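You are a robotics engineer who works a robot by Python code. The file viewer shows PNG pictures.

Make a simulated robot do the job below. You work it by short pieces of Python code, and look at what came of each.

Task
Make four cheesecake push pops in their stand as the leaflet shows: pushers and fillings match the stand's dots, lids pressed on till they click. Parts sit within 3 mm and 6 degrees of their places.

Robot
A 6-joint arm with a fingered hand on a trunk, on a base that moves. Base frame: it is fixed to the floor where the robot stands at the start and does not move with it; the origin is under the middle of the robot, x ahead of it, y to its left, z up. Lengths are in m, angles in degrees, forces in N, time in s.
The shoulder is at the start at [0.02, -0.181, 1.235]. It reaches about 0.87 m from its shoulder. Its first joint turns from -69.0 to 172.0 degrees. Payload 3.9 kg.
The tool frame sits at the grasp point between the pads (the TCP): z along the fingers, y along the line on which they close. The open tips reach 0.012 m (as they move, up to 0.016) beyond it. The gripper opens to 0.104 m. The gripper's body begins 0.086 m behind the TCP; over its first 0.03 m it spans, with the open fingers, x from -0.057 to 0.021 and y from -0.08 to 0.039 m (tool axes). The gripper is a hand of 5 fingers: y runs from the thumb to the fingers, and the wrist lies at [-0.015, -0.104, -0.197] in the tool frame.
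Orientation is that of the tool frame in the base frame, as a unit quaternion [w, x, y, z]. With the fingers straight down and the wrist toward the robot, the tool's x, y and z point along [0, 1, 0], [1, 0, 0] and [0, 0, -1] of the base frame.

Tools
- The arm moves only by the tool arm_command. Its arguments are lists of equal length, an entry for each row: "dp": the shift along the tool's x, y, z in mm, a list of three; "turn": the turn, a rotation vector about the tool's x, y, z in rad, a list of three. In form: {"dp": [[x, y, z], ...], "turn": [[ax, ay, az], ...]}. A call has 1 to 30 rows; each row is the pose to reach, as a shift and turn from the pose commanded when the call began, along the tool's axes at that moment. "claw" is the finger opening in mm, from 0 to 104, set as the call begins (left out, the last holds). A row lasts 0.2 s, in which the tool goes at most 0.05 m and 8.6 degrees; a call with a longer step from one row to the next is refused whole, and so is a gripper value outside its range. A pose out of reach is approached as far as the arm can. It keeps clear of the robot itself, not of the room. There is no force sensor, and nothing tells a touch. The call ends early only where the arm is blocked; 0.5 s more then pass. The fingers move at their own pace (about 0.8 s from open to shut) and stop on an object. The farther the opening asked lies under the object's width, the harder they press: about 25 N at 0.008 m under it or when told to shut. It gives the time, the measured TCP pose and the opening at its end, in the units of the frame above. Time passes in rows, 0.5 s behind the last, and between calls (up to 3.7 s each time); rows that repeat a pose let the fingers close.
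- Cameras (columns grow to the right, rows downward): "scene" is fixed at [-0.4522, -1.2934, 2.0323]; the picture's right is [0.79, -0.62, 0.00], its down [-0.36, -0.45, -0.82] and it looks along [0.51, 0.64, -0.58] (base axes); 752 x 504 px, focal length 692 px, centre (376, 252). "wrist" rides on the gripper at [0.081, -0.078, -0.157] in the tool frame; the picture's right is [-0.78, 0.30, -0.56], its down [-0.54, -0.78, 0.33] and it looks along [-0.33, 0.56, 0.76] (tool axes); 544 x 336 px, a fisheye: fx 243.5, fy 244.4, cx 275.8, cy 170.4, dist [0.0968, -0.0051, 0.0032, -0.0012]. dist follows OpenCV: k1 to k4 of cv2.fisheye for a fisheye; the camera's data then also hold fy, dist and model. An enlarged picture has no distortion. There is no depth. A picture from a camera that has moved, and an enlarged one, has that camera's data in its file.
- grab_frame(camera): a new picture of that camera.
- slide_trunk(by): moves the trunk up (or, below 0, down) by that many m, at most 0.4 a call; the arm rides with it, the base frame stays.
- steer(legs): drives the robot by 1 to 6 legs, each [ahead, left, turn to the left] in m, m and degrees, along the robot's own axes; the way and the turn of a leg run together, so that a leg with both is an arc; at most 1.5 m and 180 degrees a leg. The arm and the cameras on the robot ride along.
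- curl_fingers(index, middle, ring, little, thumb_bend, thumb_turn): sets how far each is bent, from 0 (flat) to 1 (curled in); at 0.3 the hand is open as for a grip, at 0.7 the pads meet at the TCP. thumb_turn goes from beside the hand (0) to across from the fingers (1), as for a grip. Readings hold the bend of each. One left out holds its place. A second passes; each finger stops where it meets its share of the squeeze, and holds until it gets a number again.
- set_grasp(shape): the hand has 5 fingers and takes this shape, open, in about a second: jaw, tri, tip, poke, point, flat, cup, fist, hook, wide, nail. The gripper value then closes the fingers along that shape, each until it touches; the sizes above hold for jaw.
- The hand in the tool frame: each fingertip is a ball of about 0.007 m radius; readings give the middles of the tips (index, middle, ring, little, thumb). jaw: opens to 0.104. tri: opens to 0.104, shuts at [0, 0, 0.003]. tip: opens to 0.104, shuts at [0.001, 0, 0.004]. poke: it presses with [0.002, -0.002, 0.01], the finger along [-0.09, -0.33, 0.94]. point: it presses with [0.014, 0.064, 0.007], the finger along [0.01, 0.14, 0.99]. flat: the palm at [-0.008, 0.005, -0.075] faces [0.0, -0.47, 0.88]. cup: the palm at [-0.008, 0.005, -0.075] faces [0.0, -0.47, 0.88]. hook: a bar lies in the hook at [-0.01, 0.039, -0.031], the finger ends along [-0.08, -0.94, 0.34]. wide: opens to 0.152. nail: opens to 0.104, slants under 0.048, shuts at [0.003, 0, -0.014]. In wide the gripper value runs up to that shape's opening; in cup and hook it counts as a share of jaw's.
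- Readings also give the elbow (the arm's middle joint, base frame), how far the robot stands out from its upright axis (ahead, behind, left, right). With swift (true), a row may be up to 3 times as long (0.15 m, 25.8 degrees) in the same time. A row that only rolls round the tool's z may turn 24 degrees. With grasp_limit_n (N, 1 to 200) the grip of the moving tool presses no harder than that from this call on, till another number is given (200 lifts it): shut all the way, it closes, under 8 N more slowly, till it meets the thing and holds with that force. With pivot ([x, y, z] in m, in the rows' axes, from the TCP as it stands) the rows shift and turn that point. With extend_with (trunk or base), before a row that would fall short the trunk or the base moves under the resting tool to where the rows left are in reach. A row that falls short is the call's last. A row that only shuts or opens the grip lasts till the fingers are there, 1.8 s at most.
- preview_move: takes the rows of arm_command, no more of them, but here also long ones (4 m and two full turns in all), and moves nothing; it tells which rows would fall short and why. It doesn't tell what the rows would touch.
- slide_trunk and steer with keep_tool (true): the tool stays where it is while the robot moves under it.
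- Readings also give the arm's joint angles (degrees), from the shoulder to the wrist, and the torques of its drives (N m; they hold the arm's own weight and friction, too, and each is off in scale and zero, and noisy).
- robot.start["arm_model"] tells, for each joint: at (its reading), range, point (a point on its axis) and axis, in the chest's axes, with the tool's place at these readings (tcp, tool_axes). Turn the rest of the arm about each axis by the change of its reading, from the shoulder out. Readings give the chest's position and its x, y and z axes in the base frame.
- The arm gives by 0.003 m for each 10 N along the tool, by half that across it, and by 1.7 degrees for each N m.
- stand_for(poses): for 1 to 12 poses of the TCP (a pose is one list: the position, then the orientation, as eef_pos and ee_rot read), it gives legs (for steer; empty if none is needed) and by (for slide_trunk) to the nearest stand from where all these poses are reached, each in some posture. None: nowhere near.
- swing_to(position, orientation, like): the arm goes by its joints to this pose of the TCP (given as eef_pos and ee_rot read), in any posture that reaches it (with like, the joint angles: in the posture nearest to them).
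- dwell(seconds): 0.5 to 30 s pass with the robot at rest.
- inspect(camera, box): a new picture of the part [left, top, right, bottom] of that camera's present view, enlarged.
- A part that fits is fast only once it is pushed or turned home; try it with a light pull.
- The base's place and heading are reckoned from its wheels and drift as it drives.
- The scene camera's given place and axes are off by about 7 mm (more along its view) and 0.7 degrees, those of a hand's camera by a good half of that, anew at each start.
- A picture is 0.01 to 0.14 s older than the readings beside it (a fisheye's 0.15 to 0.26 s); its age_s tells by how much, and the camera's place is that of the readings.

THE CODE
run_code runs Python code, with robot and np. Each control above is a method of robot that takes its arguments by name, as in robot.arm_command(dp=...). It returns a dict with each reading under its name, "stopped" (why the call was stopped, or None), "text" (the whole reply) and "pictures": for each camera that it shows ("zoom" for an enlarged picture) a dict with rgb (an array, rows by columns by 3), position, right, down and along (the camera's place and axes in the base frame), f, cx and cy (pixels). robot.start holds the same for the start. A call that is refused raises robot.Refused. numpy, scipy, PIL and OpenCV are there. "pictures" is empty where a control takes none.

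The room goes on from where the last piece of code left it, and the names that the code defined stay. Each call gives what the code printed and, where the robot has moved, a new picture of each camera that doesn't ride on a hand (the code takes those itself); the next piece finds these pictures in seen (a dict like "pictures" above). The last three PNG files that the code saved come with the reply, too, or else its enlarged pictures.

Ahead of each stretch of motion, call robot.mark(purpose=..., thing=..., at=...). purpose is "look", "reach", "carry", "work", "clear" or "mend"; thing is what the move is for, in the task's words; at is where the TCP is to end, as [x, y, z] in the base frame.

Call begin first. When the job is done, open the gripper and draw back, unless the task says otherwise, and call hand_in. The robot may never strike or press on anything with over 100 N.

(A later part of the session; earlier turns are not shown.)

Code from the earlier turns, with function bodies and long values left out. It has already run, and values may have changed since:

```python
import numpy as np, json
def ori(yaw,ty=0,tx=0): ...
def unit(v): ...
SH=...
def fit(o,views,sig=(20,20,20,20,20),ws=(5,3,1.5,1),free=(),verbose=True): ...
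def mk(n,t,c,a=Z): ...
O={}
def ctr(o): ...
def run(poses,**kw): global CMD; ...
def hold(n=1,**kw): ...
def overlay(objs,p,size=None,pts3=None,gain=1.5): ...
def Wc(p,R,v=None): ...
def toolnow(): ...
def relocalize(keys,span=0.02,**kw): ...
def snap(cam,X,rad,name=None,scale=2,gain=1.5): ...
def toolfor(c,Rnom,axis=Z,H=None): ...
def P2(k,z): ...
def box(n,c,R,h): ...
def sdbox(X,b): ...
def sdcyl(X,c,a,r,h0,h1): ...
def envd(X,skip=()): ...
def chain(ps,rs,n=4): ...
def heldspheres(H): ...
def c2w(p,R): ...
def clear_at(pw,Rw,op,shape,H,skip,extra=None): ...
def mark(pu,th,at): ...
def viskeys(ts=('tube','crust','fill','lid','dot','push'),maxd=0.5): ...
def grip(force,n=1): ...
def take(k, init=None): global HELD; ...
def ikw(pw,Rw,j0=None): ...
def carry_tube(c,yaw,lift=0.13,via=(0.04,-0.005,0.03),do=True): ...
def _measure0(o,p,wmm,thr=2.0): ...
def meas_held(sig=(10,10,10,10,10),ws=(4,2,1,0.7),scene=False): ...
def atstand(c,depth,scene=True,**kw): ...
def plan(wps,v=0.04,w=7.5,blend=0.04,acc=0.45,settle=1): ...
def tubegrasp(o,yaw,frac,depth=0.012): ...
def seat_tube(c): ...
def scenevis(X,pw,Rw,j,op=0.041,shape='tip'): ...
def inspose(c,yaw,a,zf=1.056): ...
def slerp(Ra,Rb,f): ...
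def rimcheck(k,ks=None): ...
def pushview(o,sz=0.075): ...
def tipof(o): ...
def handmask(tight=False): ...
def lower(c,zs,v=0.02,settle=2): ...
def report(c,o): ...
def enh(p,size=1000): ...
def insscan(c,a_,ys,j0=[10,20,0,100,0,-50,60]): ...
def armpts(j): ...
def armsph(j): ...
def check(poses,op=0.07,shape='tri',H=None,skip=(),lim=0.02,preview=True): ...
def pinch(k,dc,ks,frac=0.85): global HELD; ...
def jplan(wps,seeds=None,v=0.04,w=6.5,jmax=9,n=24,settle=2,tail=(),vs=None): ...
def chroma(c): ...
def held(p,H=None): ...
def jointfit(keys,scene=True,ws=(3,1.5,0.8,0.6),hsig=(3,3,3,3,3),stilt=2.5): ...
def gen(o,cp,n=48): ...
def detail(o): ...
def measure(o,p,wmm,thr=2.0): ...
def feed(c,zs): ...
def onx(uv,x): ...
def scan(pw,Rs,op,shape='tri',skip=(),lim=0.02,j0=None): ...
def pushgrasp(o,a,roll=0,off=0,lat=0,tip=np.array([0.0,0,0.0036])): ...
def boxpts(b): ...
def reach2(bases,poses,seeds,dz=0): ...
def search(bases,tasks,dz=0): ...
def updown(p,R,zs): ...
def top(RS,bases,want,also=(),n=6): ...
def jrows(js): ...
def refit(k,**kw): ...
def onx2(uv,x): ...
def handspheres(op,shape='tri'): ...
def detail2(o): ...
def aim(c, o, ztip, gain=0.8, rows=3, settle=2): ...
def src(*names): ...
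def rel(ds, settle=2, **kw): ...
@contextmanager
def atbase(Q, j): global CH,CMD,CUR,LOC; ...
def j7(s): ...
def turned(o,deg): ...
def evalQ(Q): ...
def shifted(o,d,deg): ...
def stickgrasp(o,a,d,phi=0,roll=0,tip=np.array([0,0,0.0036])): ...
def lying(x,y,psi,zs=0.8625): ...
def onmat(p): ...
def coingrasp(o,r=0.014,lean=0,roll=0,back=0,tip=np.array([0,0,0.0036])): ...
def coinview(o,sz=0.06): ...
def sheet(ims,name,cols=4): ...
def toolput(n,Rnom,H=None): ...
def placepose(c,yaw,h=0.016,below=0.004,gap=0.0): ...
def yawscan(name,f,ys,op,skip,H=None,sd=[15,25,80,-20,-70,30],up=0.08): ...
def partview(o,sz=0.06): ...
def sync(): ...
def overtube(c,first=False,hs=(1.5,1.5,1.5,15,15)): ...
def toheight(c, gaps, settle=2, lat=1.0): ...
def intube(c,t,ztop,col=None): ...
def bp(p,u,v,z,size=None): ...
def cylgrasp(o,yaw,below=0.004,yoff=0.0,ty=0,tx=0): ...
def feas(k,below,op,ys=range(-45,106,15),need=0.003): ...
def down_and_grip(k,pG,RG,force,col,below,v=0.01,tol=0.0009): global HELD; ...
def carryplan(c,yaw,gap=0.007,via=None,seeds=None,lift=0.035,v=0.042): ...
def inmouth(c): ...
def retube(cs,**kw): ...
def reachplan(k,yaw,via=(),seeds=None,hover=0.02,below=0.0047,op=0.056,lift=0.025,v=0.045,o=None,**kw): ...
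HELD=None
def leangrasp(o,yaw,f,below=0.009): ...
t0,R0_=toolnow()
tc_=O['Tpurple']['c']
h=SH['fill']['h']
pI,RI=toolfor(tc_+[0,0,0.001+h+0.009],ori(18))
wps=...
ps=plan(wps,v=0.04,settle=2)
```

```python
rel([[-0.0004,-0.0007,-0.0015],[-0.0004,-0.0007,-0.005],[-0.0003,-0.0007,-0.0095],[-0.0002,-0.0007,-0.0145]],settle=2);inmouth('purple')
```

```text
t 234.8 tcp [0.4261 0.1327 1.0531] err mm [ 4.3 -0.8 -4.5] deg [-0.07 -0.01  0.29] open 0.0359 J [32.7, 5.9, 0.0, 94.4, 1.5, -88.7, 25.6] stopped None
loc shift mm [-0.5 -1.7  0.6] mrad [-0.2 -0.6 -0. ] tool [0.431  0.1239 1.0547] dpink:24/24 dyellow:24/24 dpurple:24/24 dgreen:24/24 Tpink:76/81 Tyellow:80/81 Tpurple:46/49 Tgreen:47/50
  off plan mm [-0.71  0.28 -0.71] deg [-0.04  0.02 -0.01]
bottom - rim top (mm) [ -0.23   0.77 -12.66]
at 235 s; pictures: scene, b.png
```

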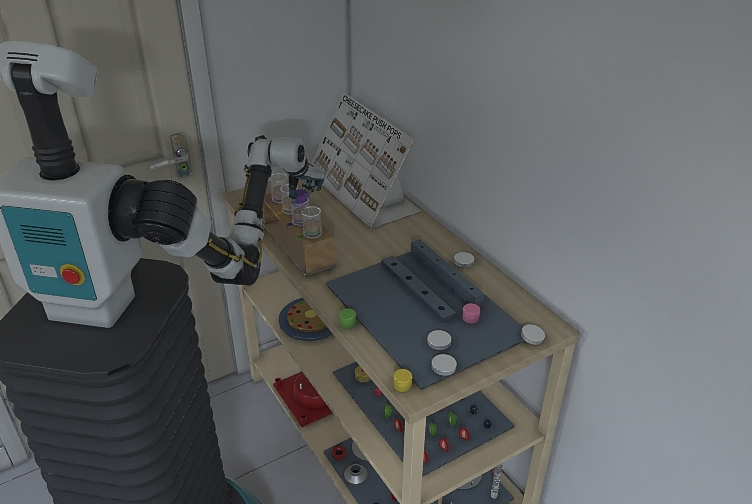

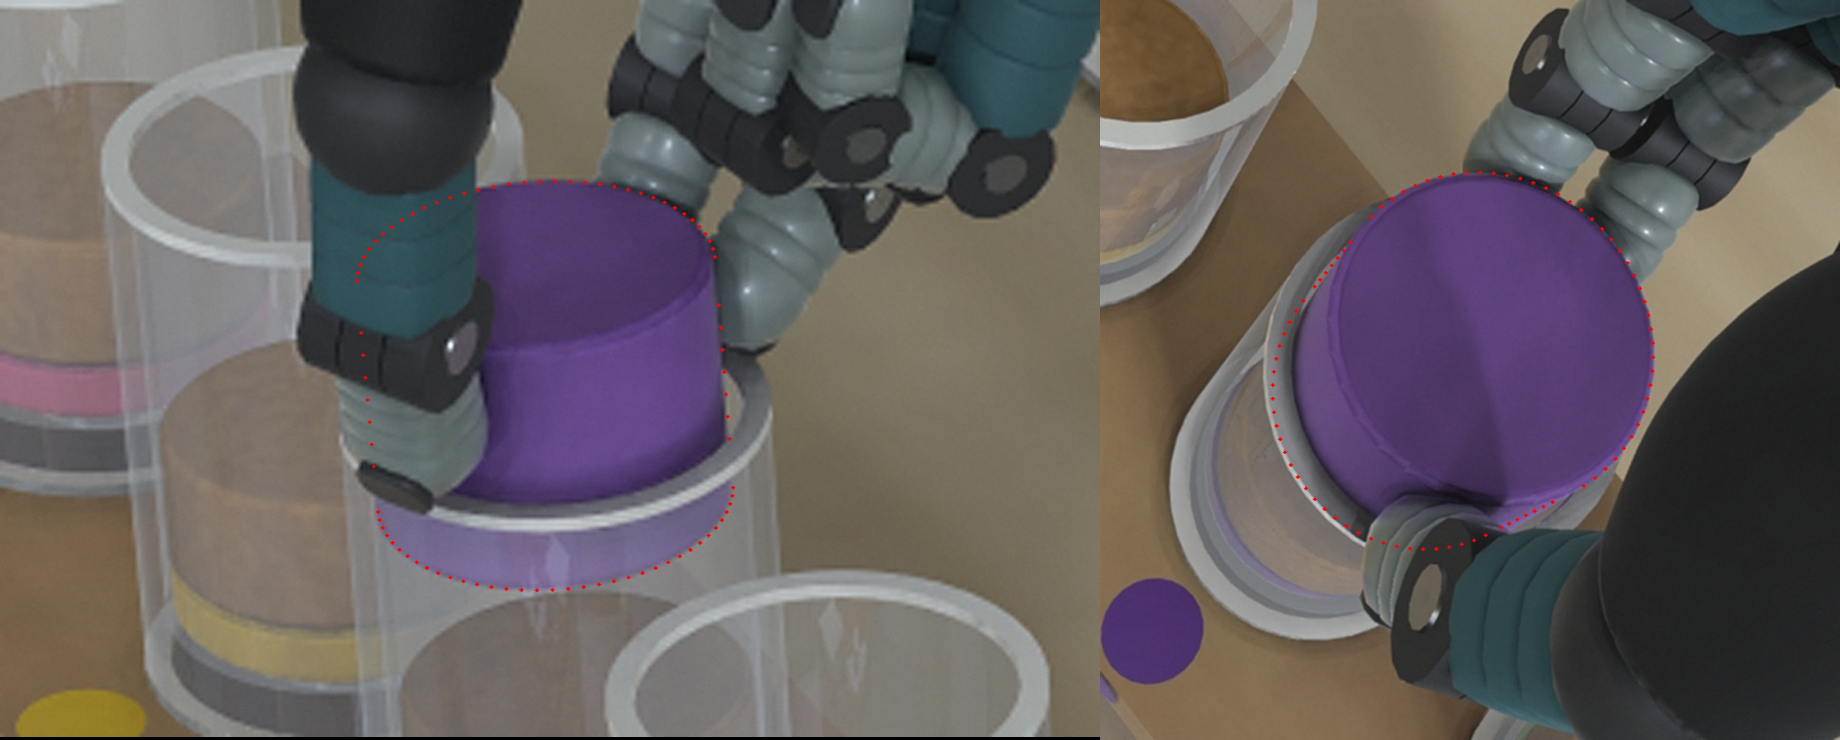

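```python
mark('clear','purple filling',toolnow()[0])
hold(2,claw=54);HELD=None
o=intube('purple','fill',1.0325,'purple')
p=snap('scene',ctr(O['fp']),0.04);o_=fit(O['fp'],[p],sig=(2,2,0.3,3,3),ws=(2,1,0.6));print(np.round((o_['c']-O['fp']['c'])*1e3,1));O['fp']=o_
yawscan('fp',lambda y:cylgrasp(O['fp'],y,0.007),[-35,-28,-22,-16,-10],0.053,('fp','table','mat'),up=0.06)
ps,pG,RG=reachplan('fp',-21,via=[([0.48,0.0,1.08],0.35),([0.57,-0.25,1.02],0.85)],op=0.054,below=0.007,hover=0.024)
```

```text
t 236.3 tcp [0.4264 0.1324 1.0533] err mm [ 4.6 -1.1 -4.3] deg [-0.05 -0.16  0.28] open 0.0542 J [32.7, 5.9, 0.0, 94.4, 1.5, -88.7, 25.6] stopped None
loc shift mm [-0.2  0.3  0.5] mrad [-0.5 -0.9 -0.1] tool [0.4312 0.1236 1.0549] dpink:24/24 dyellow:24/24 dpurple:24/24 dgreen:24/24 Tpink:77/83 Tyellow:78/80 Tpurple:53/65 Tgreen:44/47
  off plan mm [ 0.18 -0.24  0.22] deg [-0.01 -0.04 -0.01]
fill [0.4303 0.1263 1.0341] axis [-0.013 -0.018  1.   ] inl ['51/62 0.09', '49/62 0.08'] {}
top z 1.0341 off axis [ 0.4 -1.5] tilt [-0.7 -1. ]
fp [ 0.5908 -0.3949  0.9017] axis [-0.015 -0.011  1.   ] inl ['62/62 0.03'] {}
[-0.3 -0.1  0. ]
fp -35 m15 [28, 47, 35, 13, -49, 52] {'lowbar': '4 thumb'} vis [11.]
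fp -28 m18 [24, 49, 38, 20, -47, 44] {'lowbar': '8 thumb'} vis [14.]
fp -22 m19 [23, 50, 39, 26, -45, 37] {'lowbar': '11 thumb'} vis [16.]
fp -16 m20 [22, 51, 40, 32, -43, 28] {'highbar': '12 index'} vis [16.]
fp -10 m19 [22, 52, 39, 38, -41, 18] {'highbar': '7 index'} vis [14.]
rows 19 ik err 0.0 margin 21 max step [3. 6. 7. 3. 6. 4.] end [ 18.  53.  47.  29. -48.  39.]
  near: {'lowbar': '29mm thumb r16', 'highbar': '18mm index r16', 'fp': '15mm thumb r16', 'Tyellow': '29mm index r0', 'Tpurple': '10mm middle r0', 'Tgreen': '29mm thumb r3'}
   every row is in reach
at 236 s; pictures: scene, b.png
```

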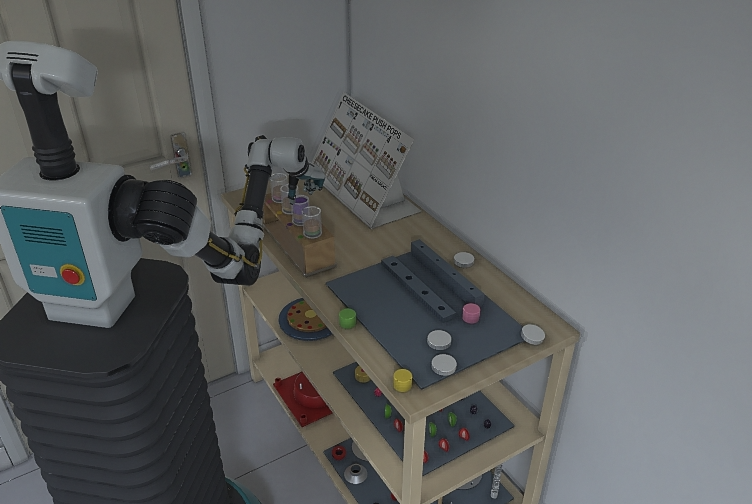

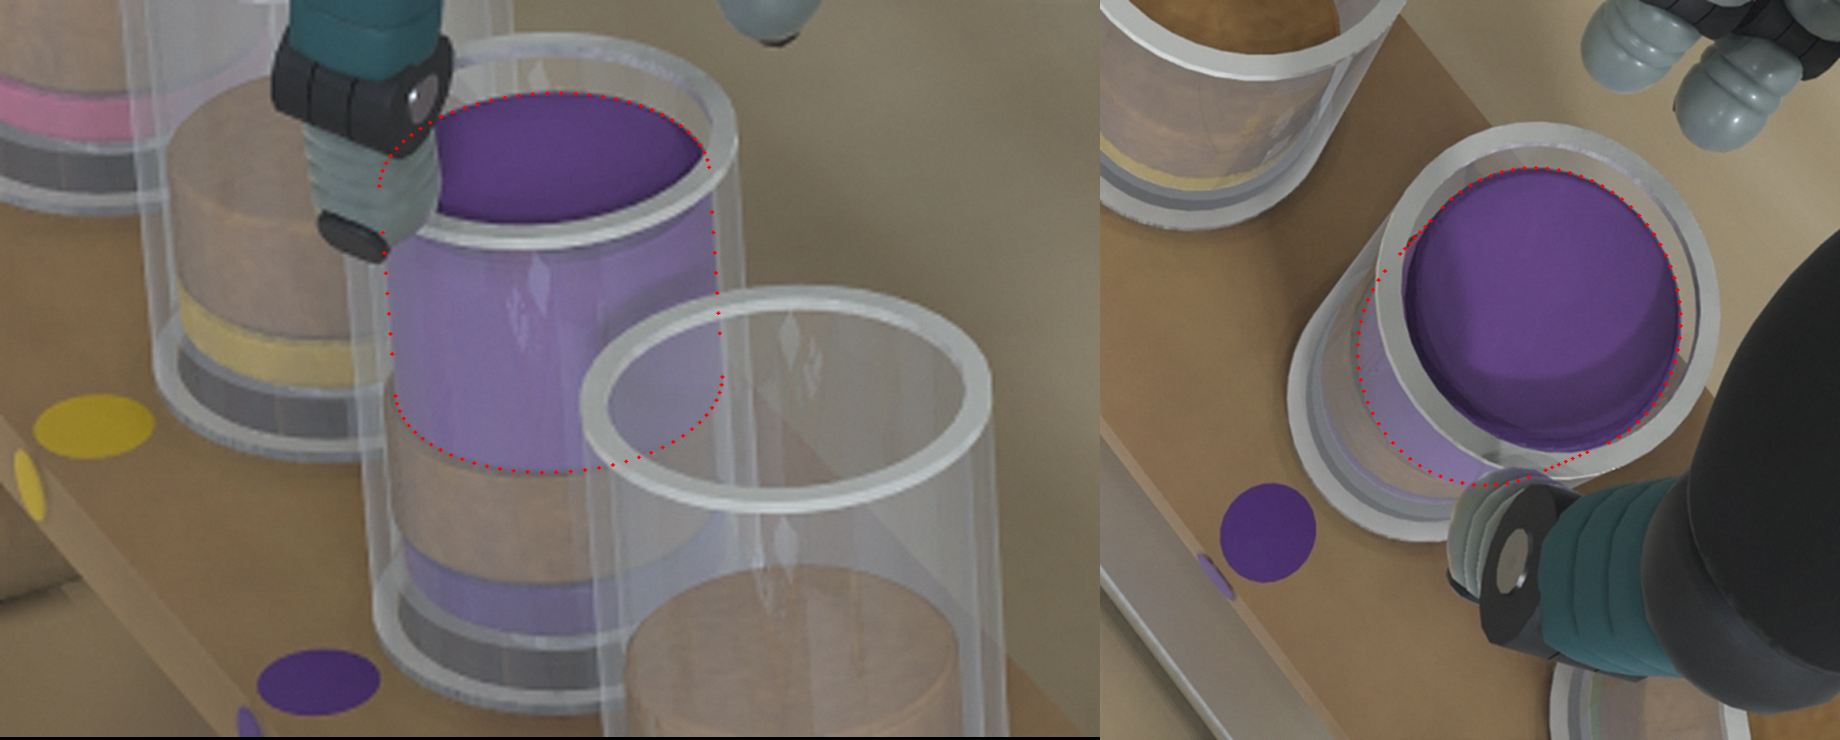

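```python
O['fp']=mk('fp','fill',[0.5911,-0.3947,0.9017]);SH['fill']['h']=0.0312
ps,pG,RG=reachplan('fp',-19,via=[([0.48,0.0,1.085],0.35),([0.57,-0.25,1.02],0.85)],op=0.054,below=0.007,hover=0.024)
mark('reach','pink filling',pG)
run(ps)
V=relocalize(viskeys(maxd=0.35),span=0.007)
print('hover off',np.round((toolnow()[0]-pG)*1e3,1));partview(O['fp'])
```

```text
rows 19 ik err 0.0 margin 20 max step [3. 6. 8. 3. 6. 4.] end [ 19.  53.  46.  30. -49.  35.]
  near: {'lowbar': '30mm thumb r16', 'highbar': '17mm index r16', 'fp': '15mm thumb r16', 'Tyellow': '29mm index r0', 'Tpurple': '10mm middle r0'}
   every row is in reach
t 241.1 tcp [ 0.5966 -0.3835  0.9226] err mm [ 6.4 -1.4 -2.6] deg [-0.    0.41  0.21] open 0.0541 J [19.1, 53.3, 0.0, 46.8, 29.4, -49.4, 35.0] stopped None
coarse [-0.001 -0.002  0.   ]
loc shift mm [0.4 1.9 1.2] mrad [-0.1 -0.   1.2] tool [ 0.592  -0.3942  0.9233] fp:54/54 lA:48/53
hover off [ 0.9  0.5 24.8]
tips rel. top centre (tool x, y, down) [[10.1, 34.5, -17.7], [-7.6, 34.7, -17.8], [1.5, -34.3, -19.4]]
at 241 s; pictures: scene, b.png
```

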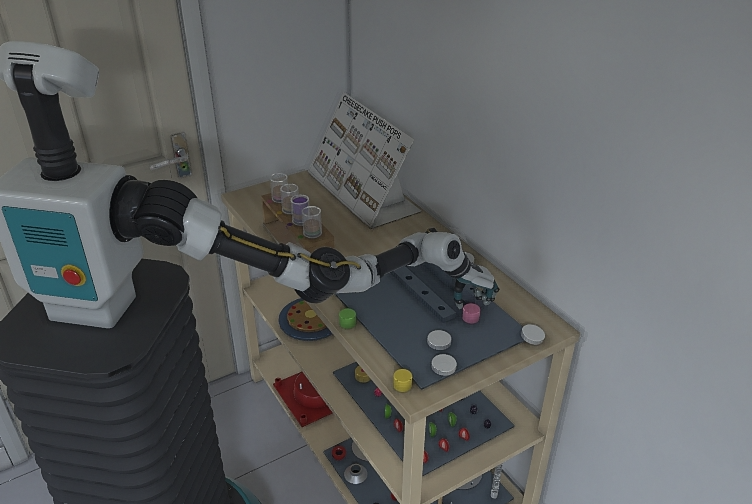

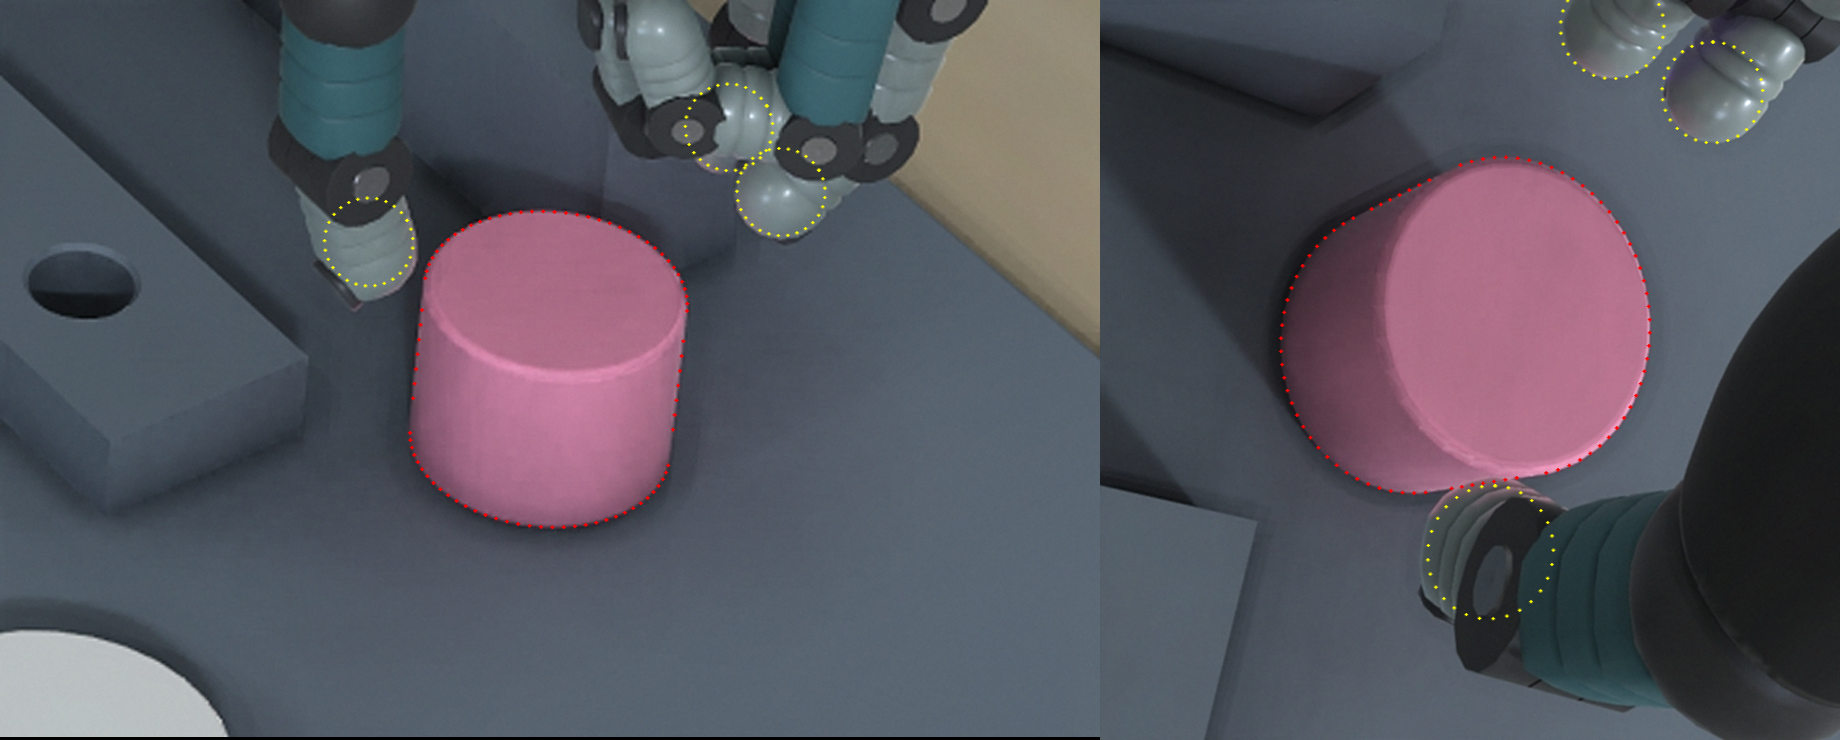

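```python
o=down_and_grip('fp',pG,RG,6,'pink',0.007,v=0.011)
HELD['c']=HELD['c']+[0,0,0.0016];HELD['a']=unit(HELD['a']+[0,-0.025,0])
ps,pI,RI=carryplan('pink',28,gap=0.006,lift=0.05,via=[([0.59,-0.2,1.01],0.2),([0.55,0.05,1.075],0.55),([0.48,0.21,1.105],0.9)],v=0.045)
```

```text
t 242.6 tcp [ 0.5952 -0.3834  0.8995] err mm [ 5.8 -0.8 -1. ] deg [-0.13  0.14  0.06] open 0.0541 J [22.2, 50.6, 0.0, 40.5, 27.2, -45.2, 32.7] stopped None
loc shift mm [-0.9  0.6  0.3] mrad [ 0.   0.2 -0.1] tool [ 0.59   -0.3943  0.8999] fp:52/54
  off plan mm [-1.05  0.4   1.36] deg [-0.14  0.07 -0.19]
left to go mm [ 1.1 -0.4 -1.4]
t 243.5 tcp [ 0.5952 -0.3843  0.897 ] err mm [ 5.8 -1.7 -2.1] deg [-0.13  0.14  0.06] open 0.0351 J [22.4, 50.4, 0.0, 40.2, 27.1, -44.9, 32.5] stopped None
held [ 0.5898 -0.3937  0.9016] axis [-0.018  0.022  1.   ] inl ['31/62 0.10', '45/62 0.09'] {}
held in tool [ 0.46 -0.38 -3.06] [ 0.0126 -0.0219 -0.9997]
tips rel. top centre (tool x, y, down) [[8.1, 24.4, 7.5], [-9.0, 25.5, 8.2], [-0.8, -27.0, 5.8]]
rows 25 ik err 0.0 margin 15 max step [4. 5. 5. 5. 5. 2.] end [ 59.  -8.  50. -14. -76.  18.]
  near: {'lowbar': '18mm thumb r0', 'highbar': '15mm index r0', 'Tpink': '6mm held r22', 'Tyellow': '28mm held r22'}
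   every row is in reach
at 244 s; pictures: scene, b.png
```

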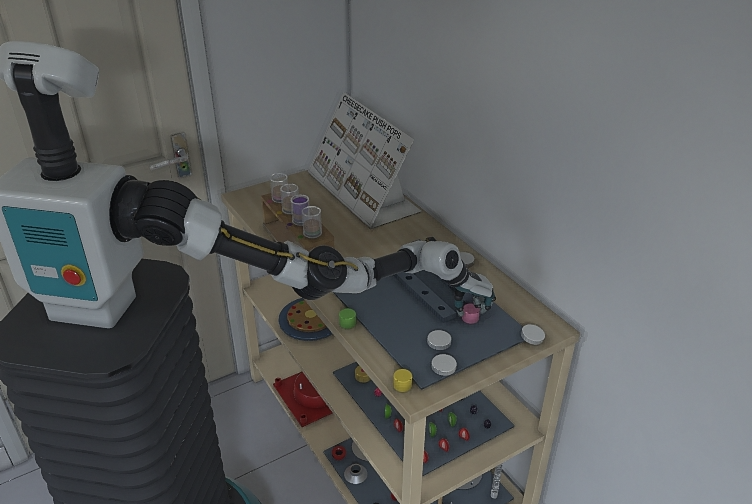

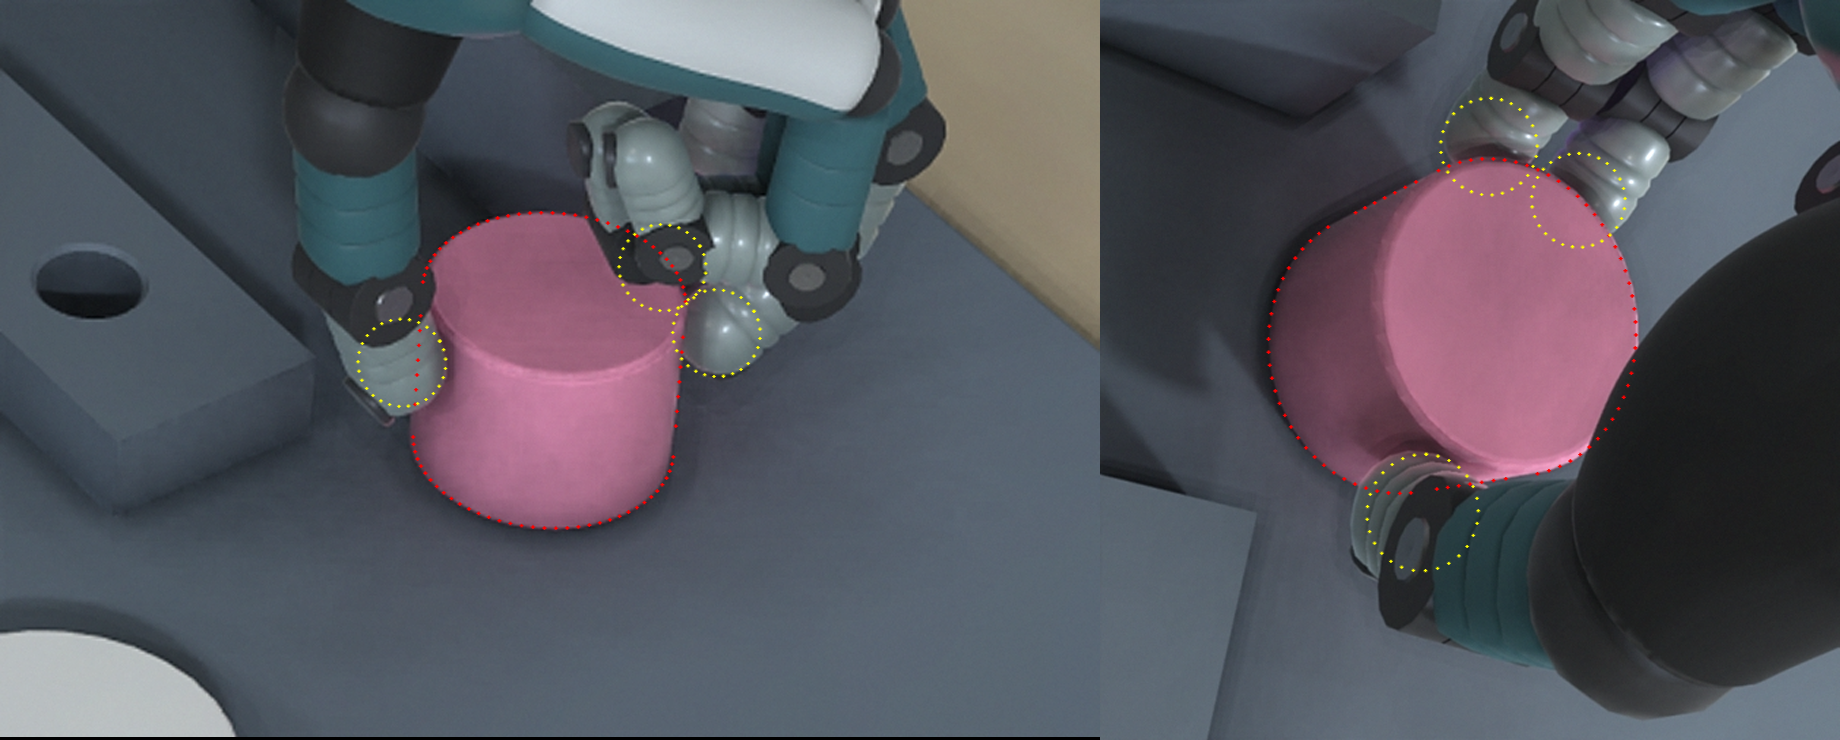

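```python
HELD['a']=unit([0.01,-0.035,-1])
ps,pI,RI=carryplan('pink',28,gap=0.007,lift=0.05,via=[([0.59,-0.2,1.01],0.2),([0.55,0.05,1.075],0.55),([0.48,0.21,1.105],0.9)],v=0.045)
mark('carry','pink filling',pI-[0,0,0.02])
run(ps);o,d=overtube('pink',True,hs=(2,2,2,20,20))
```

```text
rows 25 ik err 0.0 margin 15 max step [4. 5. 5. 5. 5. 2.] end [ 58.  -8.  51. -15. -76.  18.]
  near: {'lowbar': '18mm thumb r0', 'highbar': '15mm index r0', 'Tpink': '7mm held r22', 'Tyellow': '28mm held r22'}
   every row is in reach
t 249.3 tcp [0.4474 0.2768 1.0746] err mm [ 6.  -1.5 -3.5] deg [-0.31  0.4   0.02] open 0.0343 J [57.8, -8.0, 0.0, 51.6, -14.6, -76.0, 17.5] stopped None
coarse [-0.003  0.003  0.   ]
loc shift mm [ 0.8 -1.3  1.5] mrad [-0.   0.5 -0.7] tool [0.4532 0.2681 1.0761] dpink:24/24 dyellow:24/24 Tpink:52/54 Tyellow:66/73
  off plan mm [-0.08  0.05  0.24] deg [-0.   -0.02  0.02]
joint: tool [0.4531 0.2681 1.0765] dpink:24/24(0.04) dyellow:24/24(0.03) Tpink:54/56(0.04) Tyellow:66/72(0.05) held:13/15(0.14) held:47/47(0.05)
  held in tool [-0.82  0.59 -2.64] [-0.0084 -0.0062 -0.9999] world axis [ 0.0352 -0.002   0.9994]
bottom - rim top (mm) [ 1.38 -1.28  7.14] tilt deg [ 2.  -0.1]
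at 249 s; pictures: scene, b.png
```

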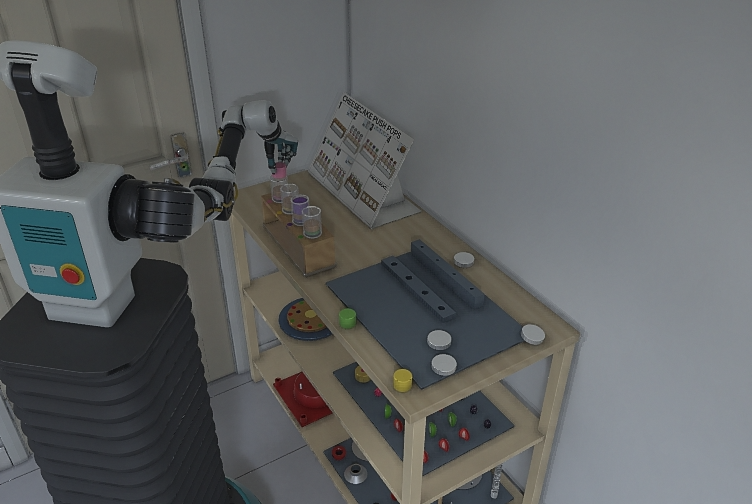

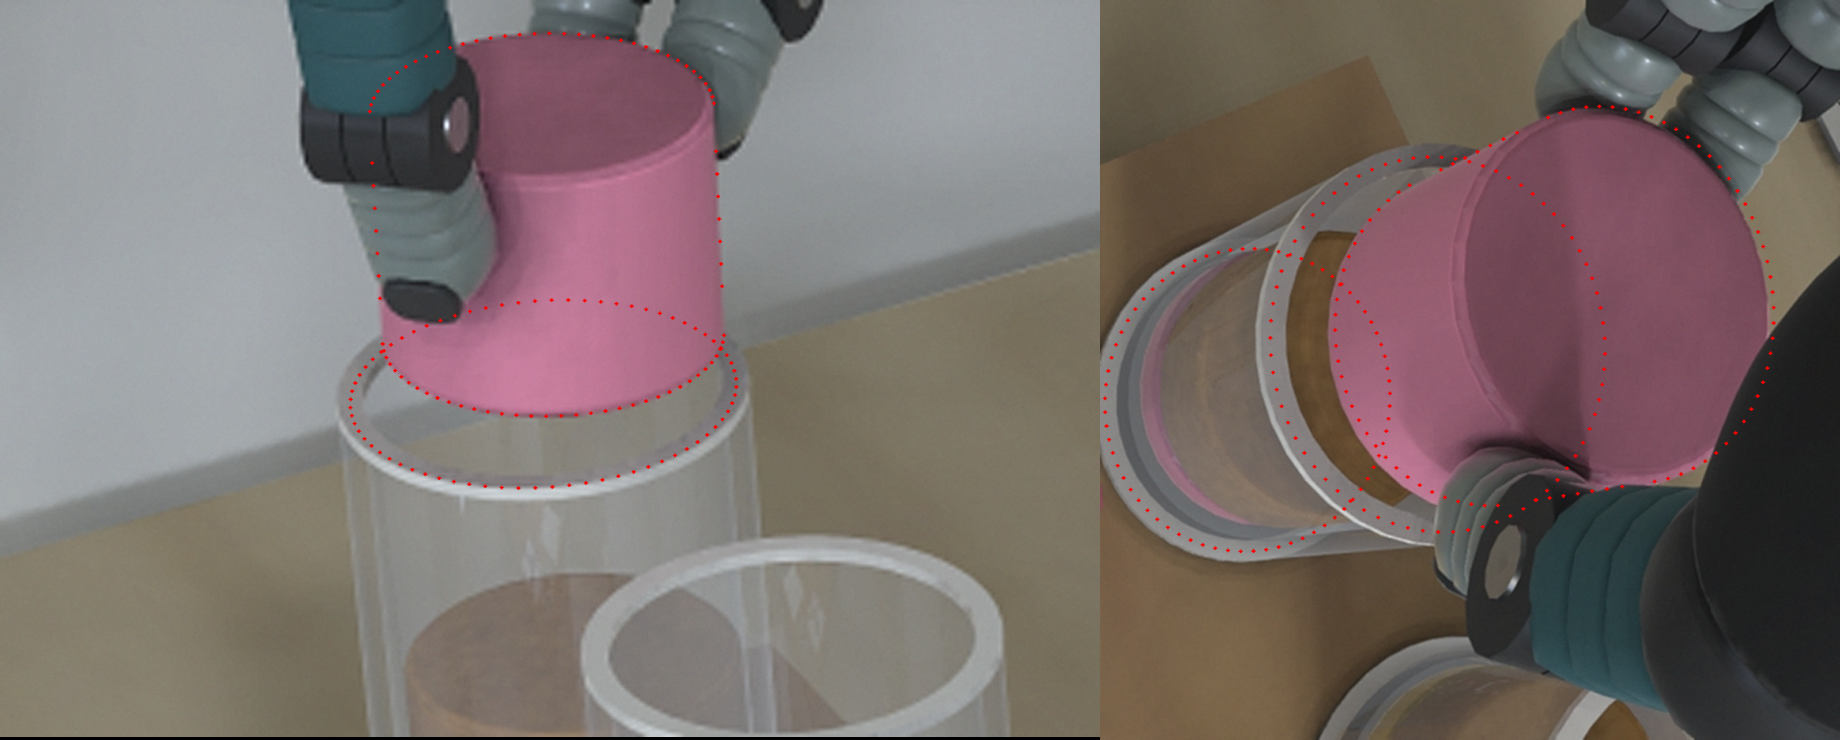

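```python
HELD['col']=None
o,d=overtube('pink',hs=(2,2,2,20,20))
```

```text
off plan mm [ 0.04 -0.03 -0.21] deg [-0.01  0.    0.  ]
joint: tool [0.4531 0.2681 1.0764] dpink:24/24(0.05) dyellow:24/24(0.03) Tpink:53/55(0.04) Tyellow:65/72(0.06) held:13/15(0.15) held:49/51(0.05)
  held in tool [-0.86  0.5  -2.73] [-0.009  -0.0063 -0.9999] world axis [ 0.0355 -0.0026  0.9994]
bottom - rim top (mm) [ 1.34 -1.36  7.18] tilt deg [ 2.  -0.1]
at 249 s; pictures: b.png
```

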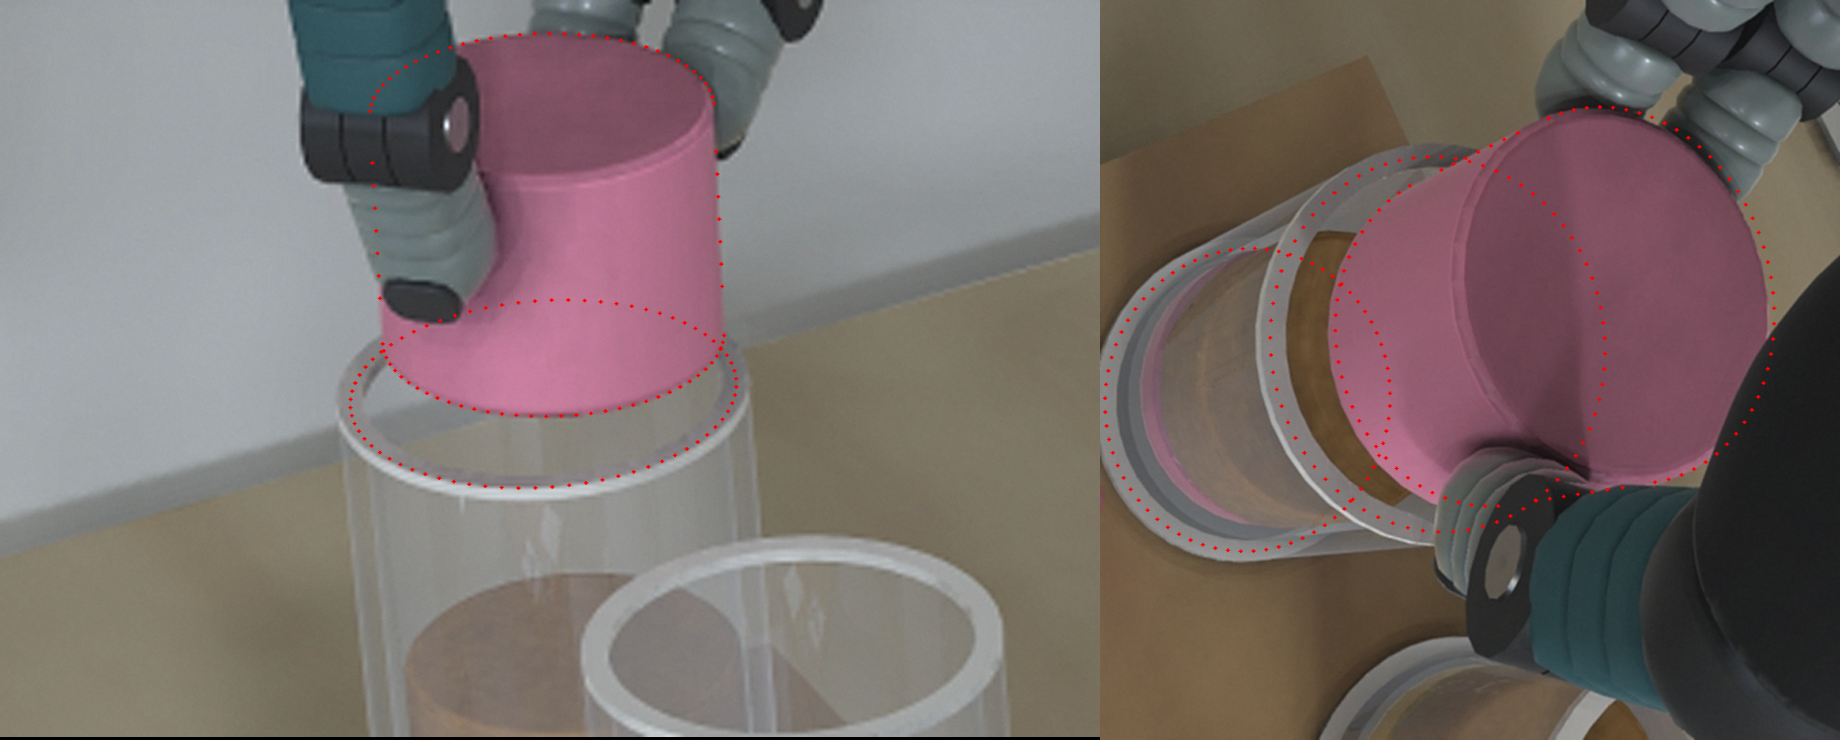

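```python
HELD['col']='pink'
sync();sv=dict(HELD);o,ph=meas_held(scene=False,sig=(2,2,2,20,20),ws=(3,1.5,0.8));print('wrist only: bottom',np.round((o['c']-o['a']*0.0312-O['Tpink']['c']-[0,0,0.001])*1e3,2))
def overtube(c,first=False,hs=(1.5,1.5,1.5,15,15),ws=None):
    ks=viskeys(maxd=0.42)
    if first: relocalize(ks,span=0.006)
    o,V=jointfit(ks,hsig=hs,ws=ws or((3,2,1.5) if first else (2,1.5)));h=SH[o['t']]['h'];tc_=O['T'+c]['c']
    d=o['c']-o['a']*h-tc_-[0,0,0.001];print('bottom - rim top (mm)',np.round(d*1e3,2),'tilt deg',np.round(np.degrees(o['a'][:2]),1))
    X=tc_+[0,0,0.008];ps_=snap('scene',X,0.044);pw=snap('wrist',X,0.045)
    sheet([overlay([o,O['T'+c]],ps_,1100),overlay([o,O['T'+c]],pw,740)],'b.png',2);return o,d
o,d=overtube('pink',hs=(1,1,1,20,20),ws=(3,2))
```

```text
held [0.4533 0.268  1.0792] axis [0.057 0.016 0.998] inl ['29/62 0.03'] {}
held in tool [-0.17  0.05 -2.83] [-0.003   0.0218 -0.9998]
wrist only: bottom [-0.06 -1.55  7.34]
  off plan mm [ 0.    0.01 -0.06] deg [-0.02 -0.01 -0.  ]
joint: tool [0.4533 0.2681 1.0763] dpink:23/24(0.04) dyellow:24/24(0.08) Tpink:51/62(0.11) Tyellow:54/74(0.08) held:14/27(0.39) held:47/47(0.08)
  held in tool [-0.64  0.31 -2.83] [-0.0097 -0.0031 -0.9999] world axis [ 0.0403 -0.0019  0.9992]
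bottom - rim top (mm) [ 1.15 -1.33  7.15] tilt deg [ 2.3 -0.1]
at 249 s; pictures: b.png
```

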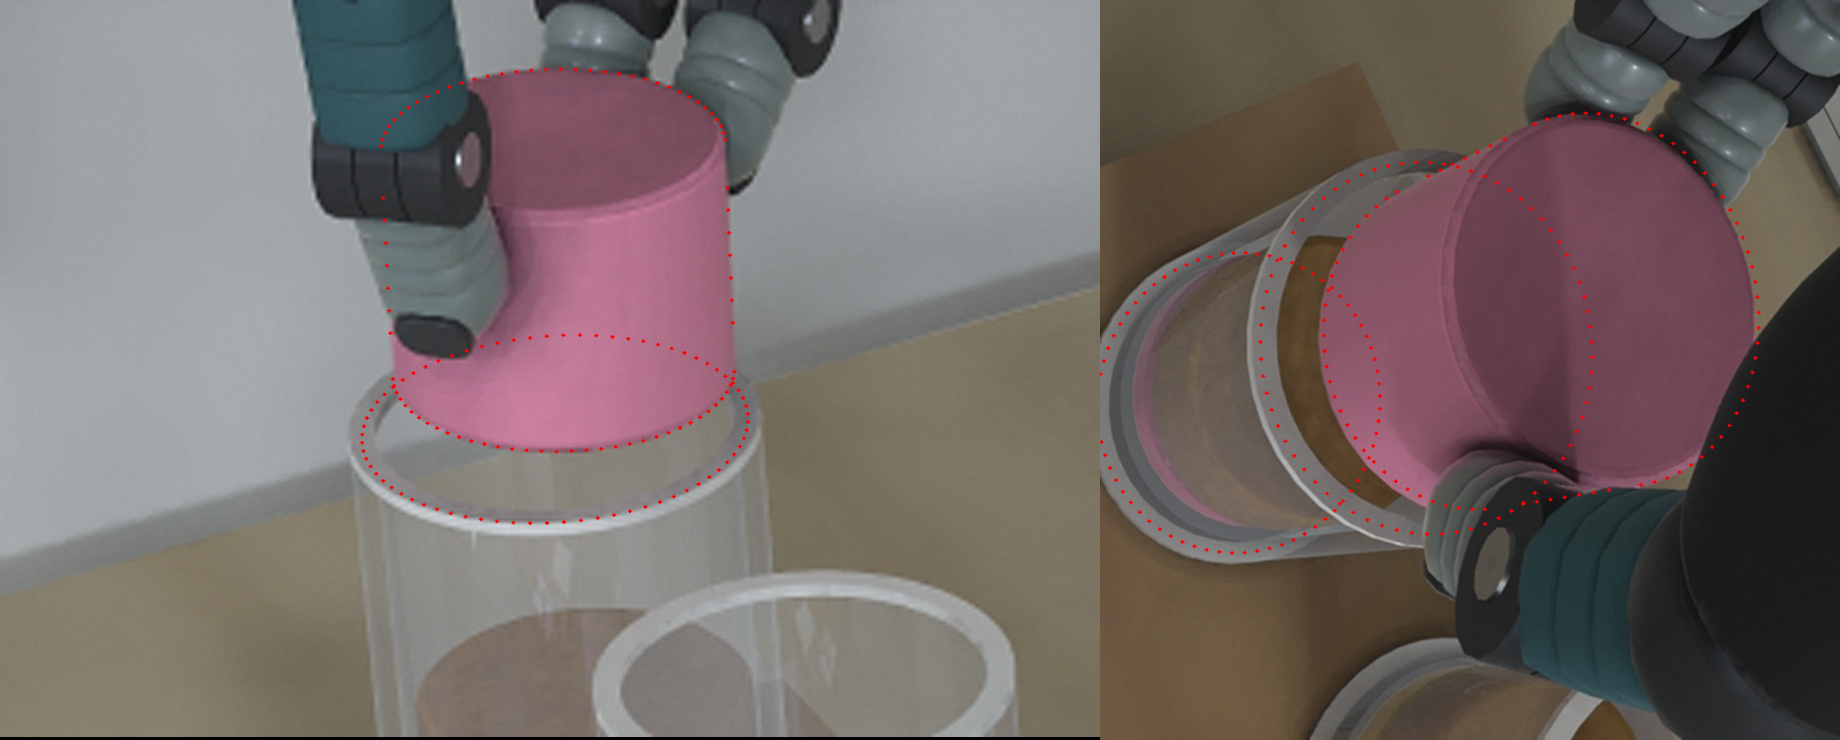

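```python
HELD['c']=HELD['c']+[0.00025,-0.0001,0]
toheight('pink',[0.0045,0.002],lat=0.8)
o,d=overtube('pink',hs=(1,1,1,8,8),ws=(2,1.2,0.9))
```

```text
t 250.2 tcp [0.444  0.2791 1.0686] err mm [ 4.5 -0.2 -4.3] deg [-0.35  0.25  0.03] open 0.0343 J [55.7, -9.0, 0.0, 53.7, -17.3, -74.5, 17.5] stopped None
  off plan mm [-0.19 -0.56 -0.19] deg [-0.15 -0.1  -0.  ]
joint: tool [0.4512 0.2685 1.071 ] dpink:24/24(0.04) dyellow:24/24(0.04) Tpink:50/57(0.05) Tyellow:61/68(0.05) held:27/28(0.06) held:47/47(0.05)
  held in tool [-0.31 -0.56 -2.83] [-0.0103 -0.0082 -0.9999] world axis [-0.006  -0.0005  1.    ]
bottom - rim top (mm) [-0.56 -1.06  1.88] tilt deg [-0.3 -0. ]
at 250 s; pictures: scene, b.png
```

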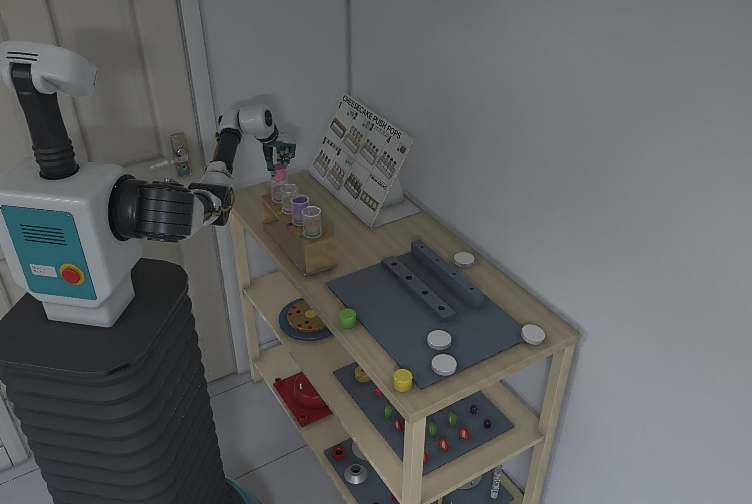

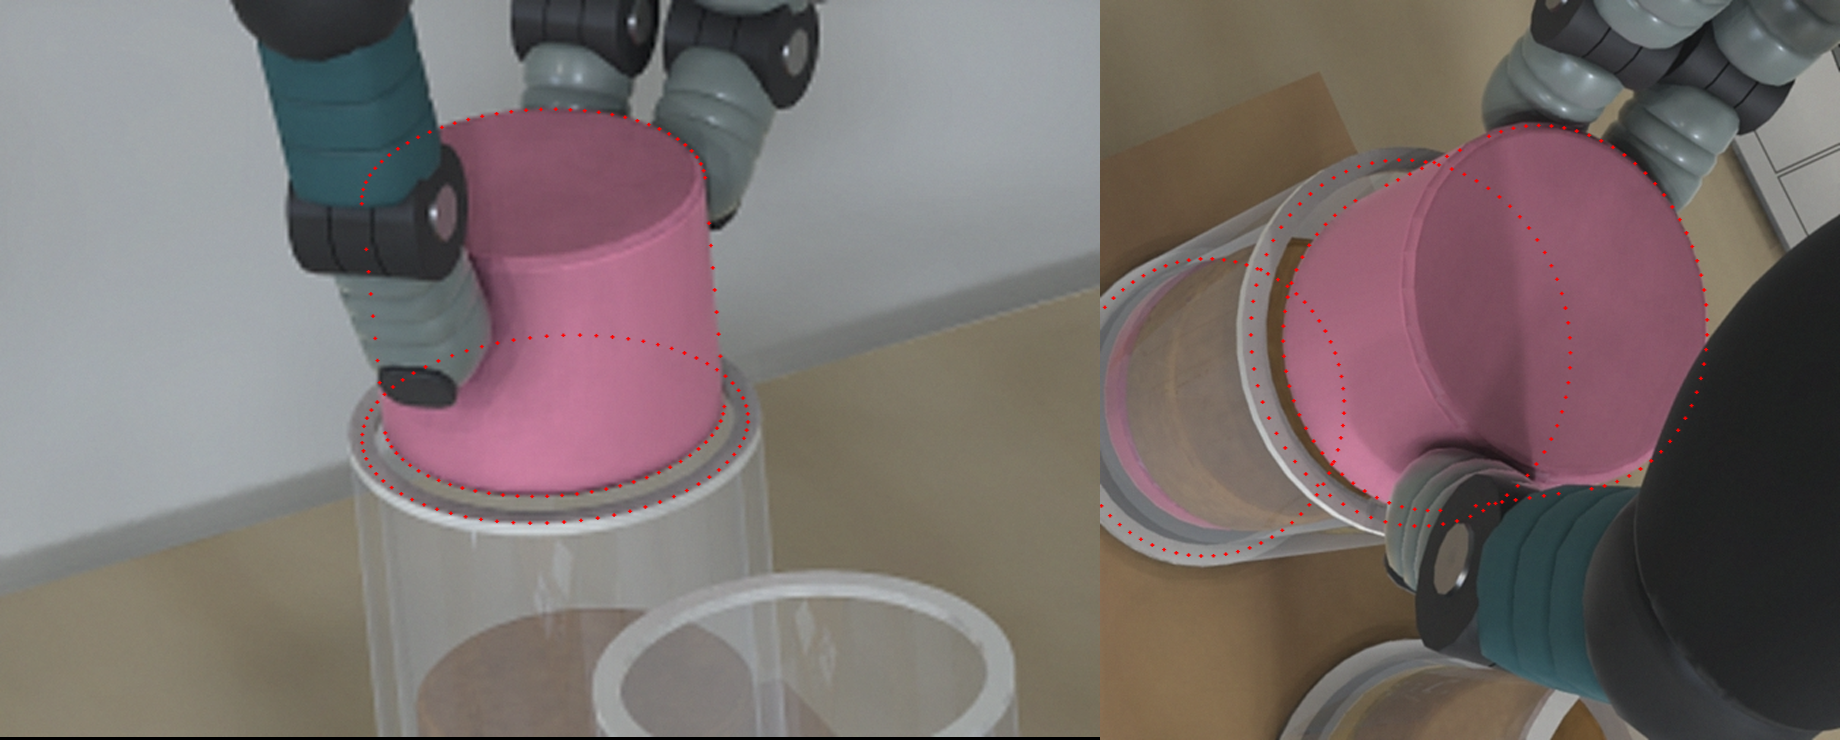

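```python
rel([[0.0004,0.0008,-0.001],[0.0004,0.0008,-0.005],[0.0004,0.0008,-0.0105],[0.0004,0.0008,-0.016]],settle=2);inmouth('pink')
```

```text
t 251.5 tcp [0.4437 0.2796 1.0546] err mm [ 3.8 -0.5 -2.3] deg [-0.39  0.41  0.03] open 0.0343 J [54.8, -9.0, 0.0, 52.4, -17.6, -72.5, 18.2] stopped None
loc shift mm [ 1.  -0.   1.4] mrad [-0.  -0.4  0.2] tool [0.4509 0.2697 1.0559] dpink:24/24 dyellow:24/24 Tpink:50/56 Tyellow:64/72
  off plan mm [-0.79  0.44  0.93] deg [-0.03  0.03 -0.02]
bottom - rim top (mm) [ -0.97   0.16 -13.19]
at 252 s; pictures: scene, b.png
```

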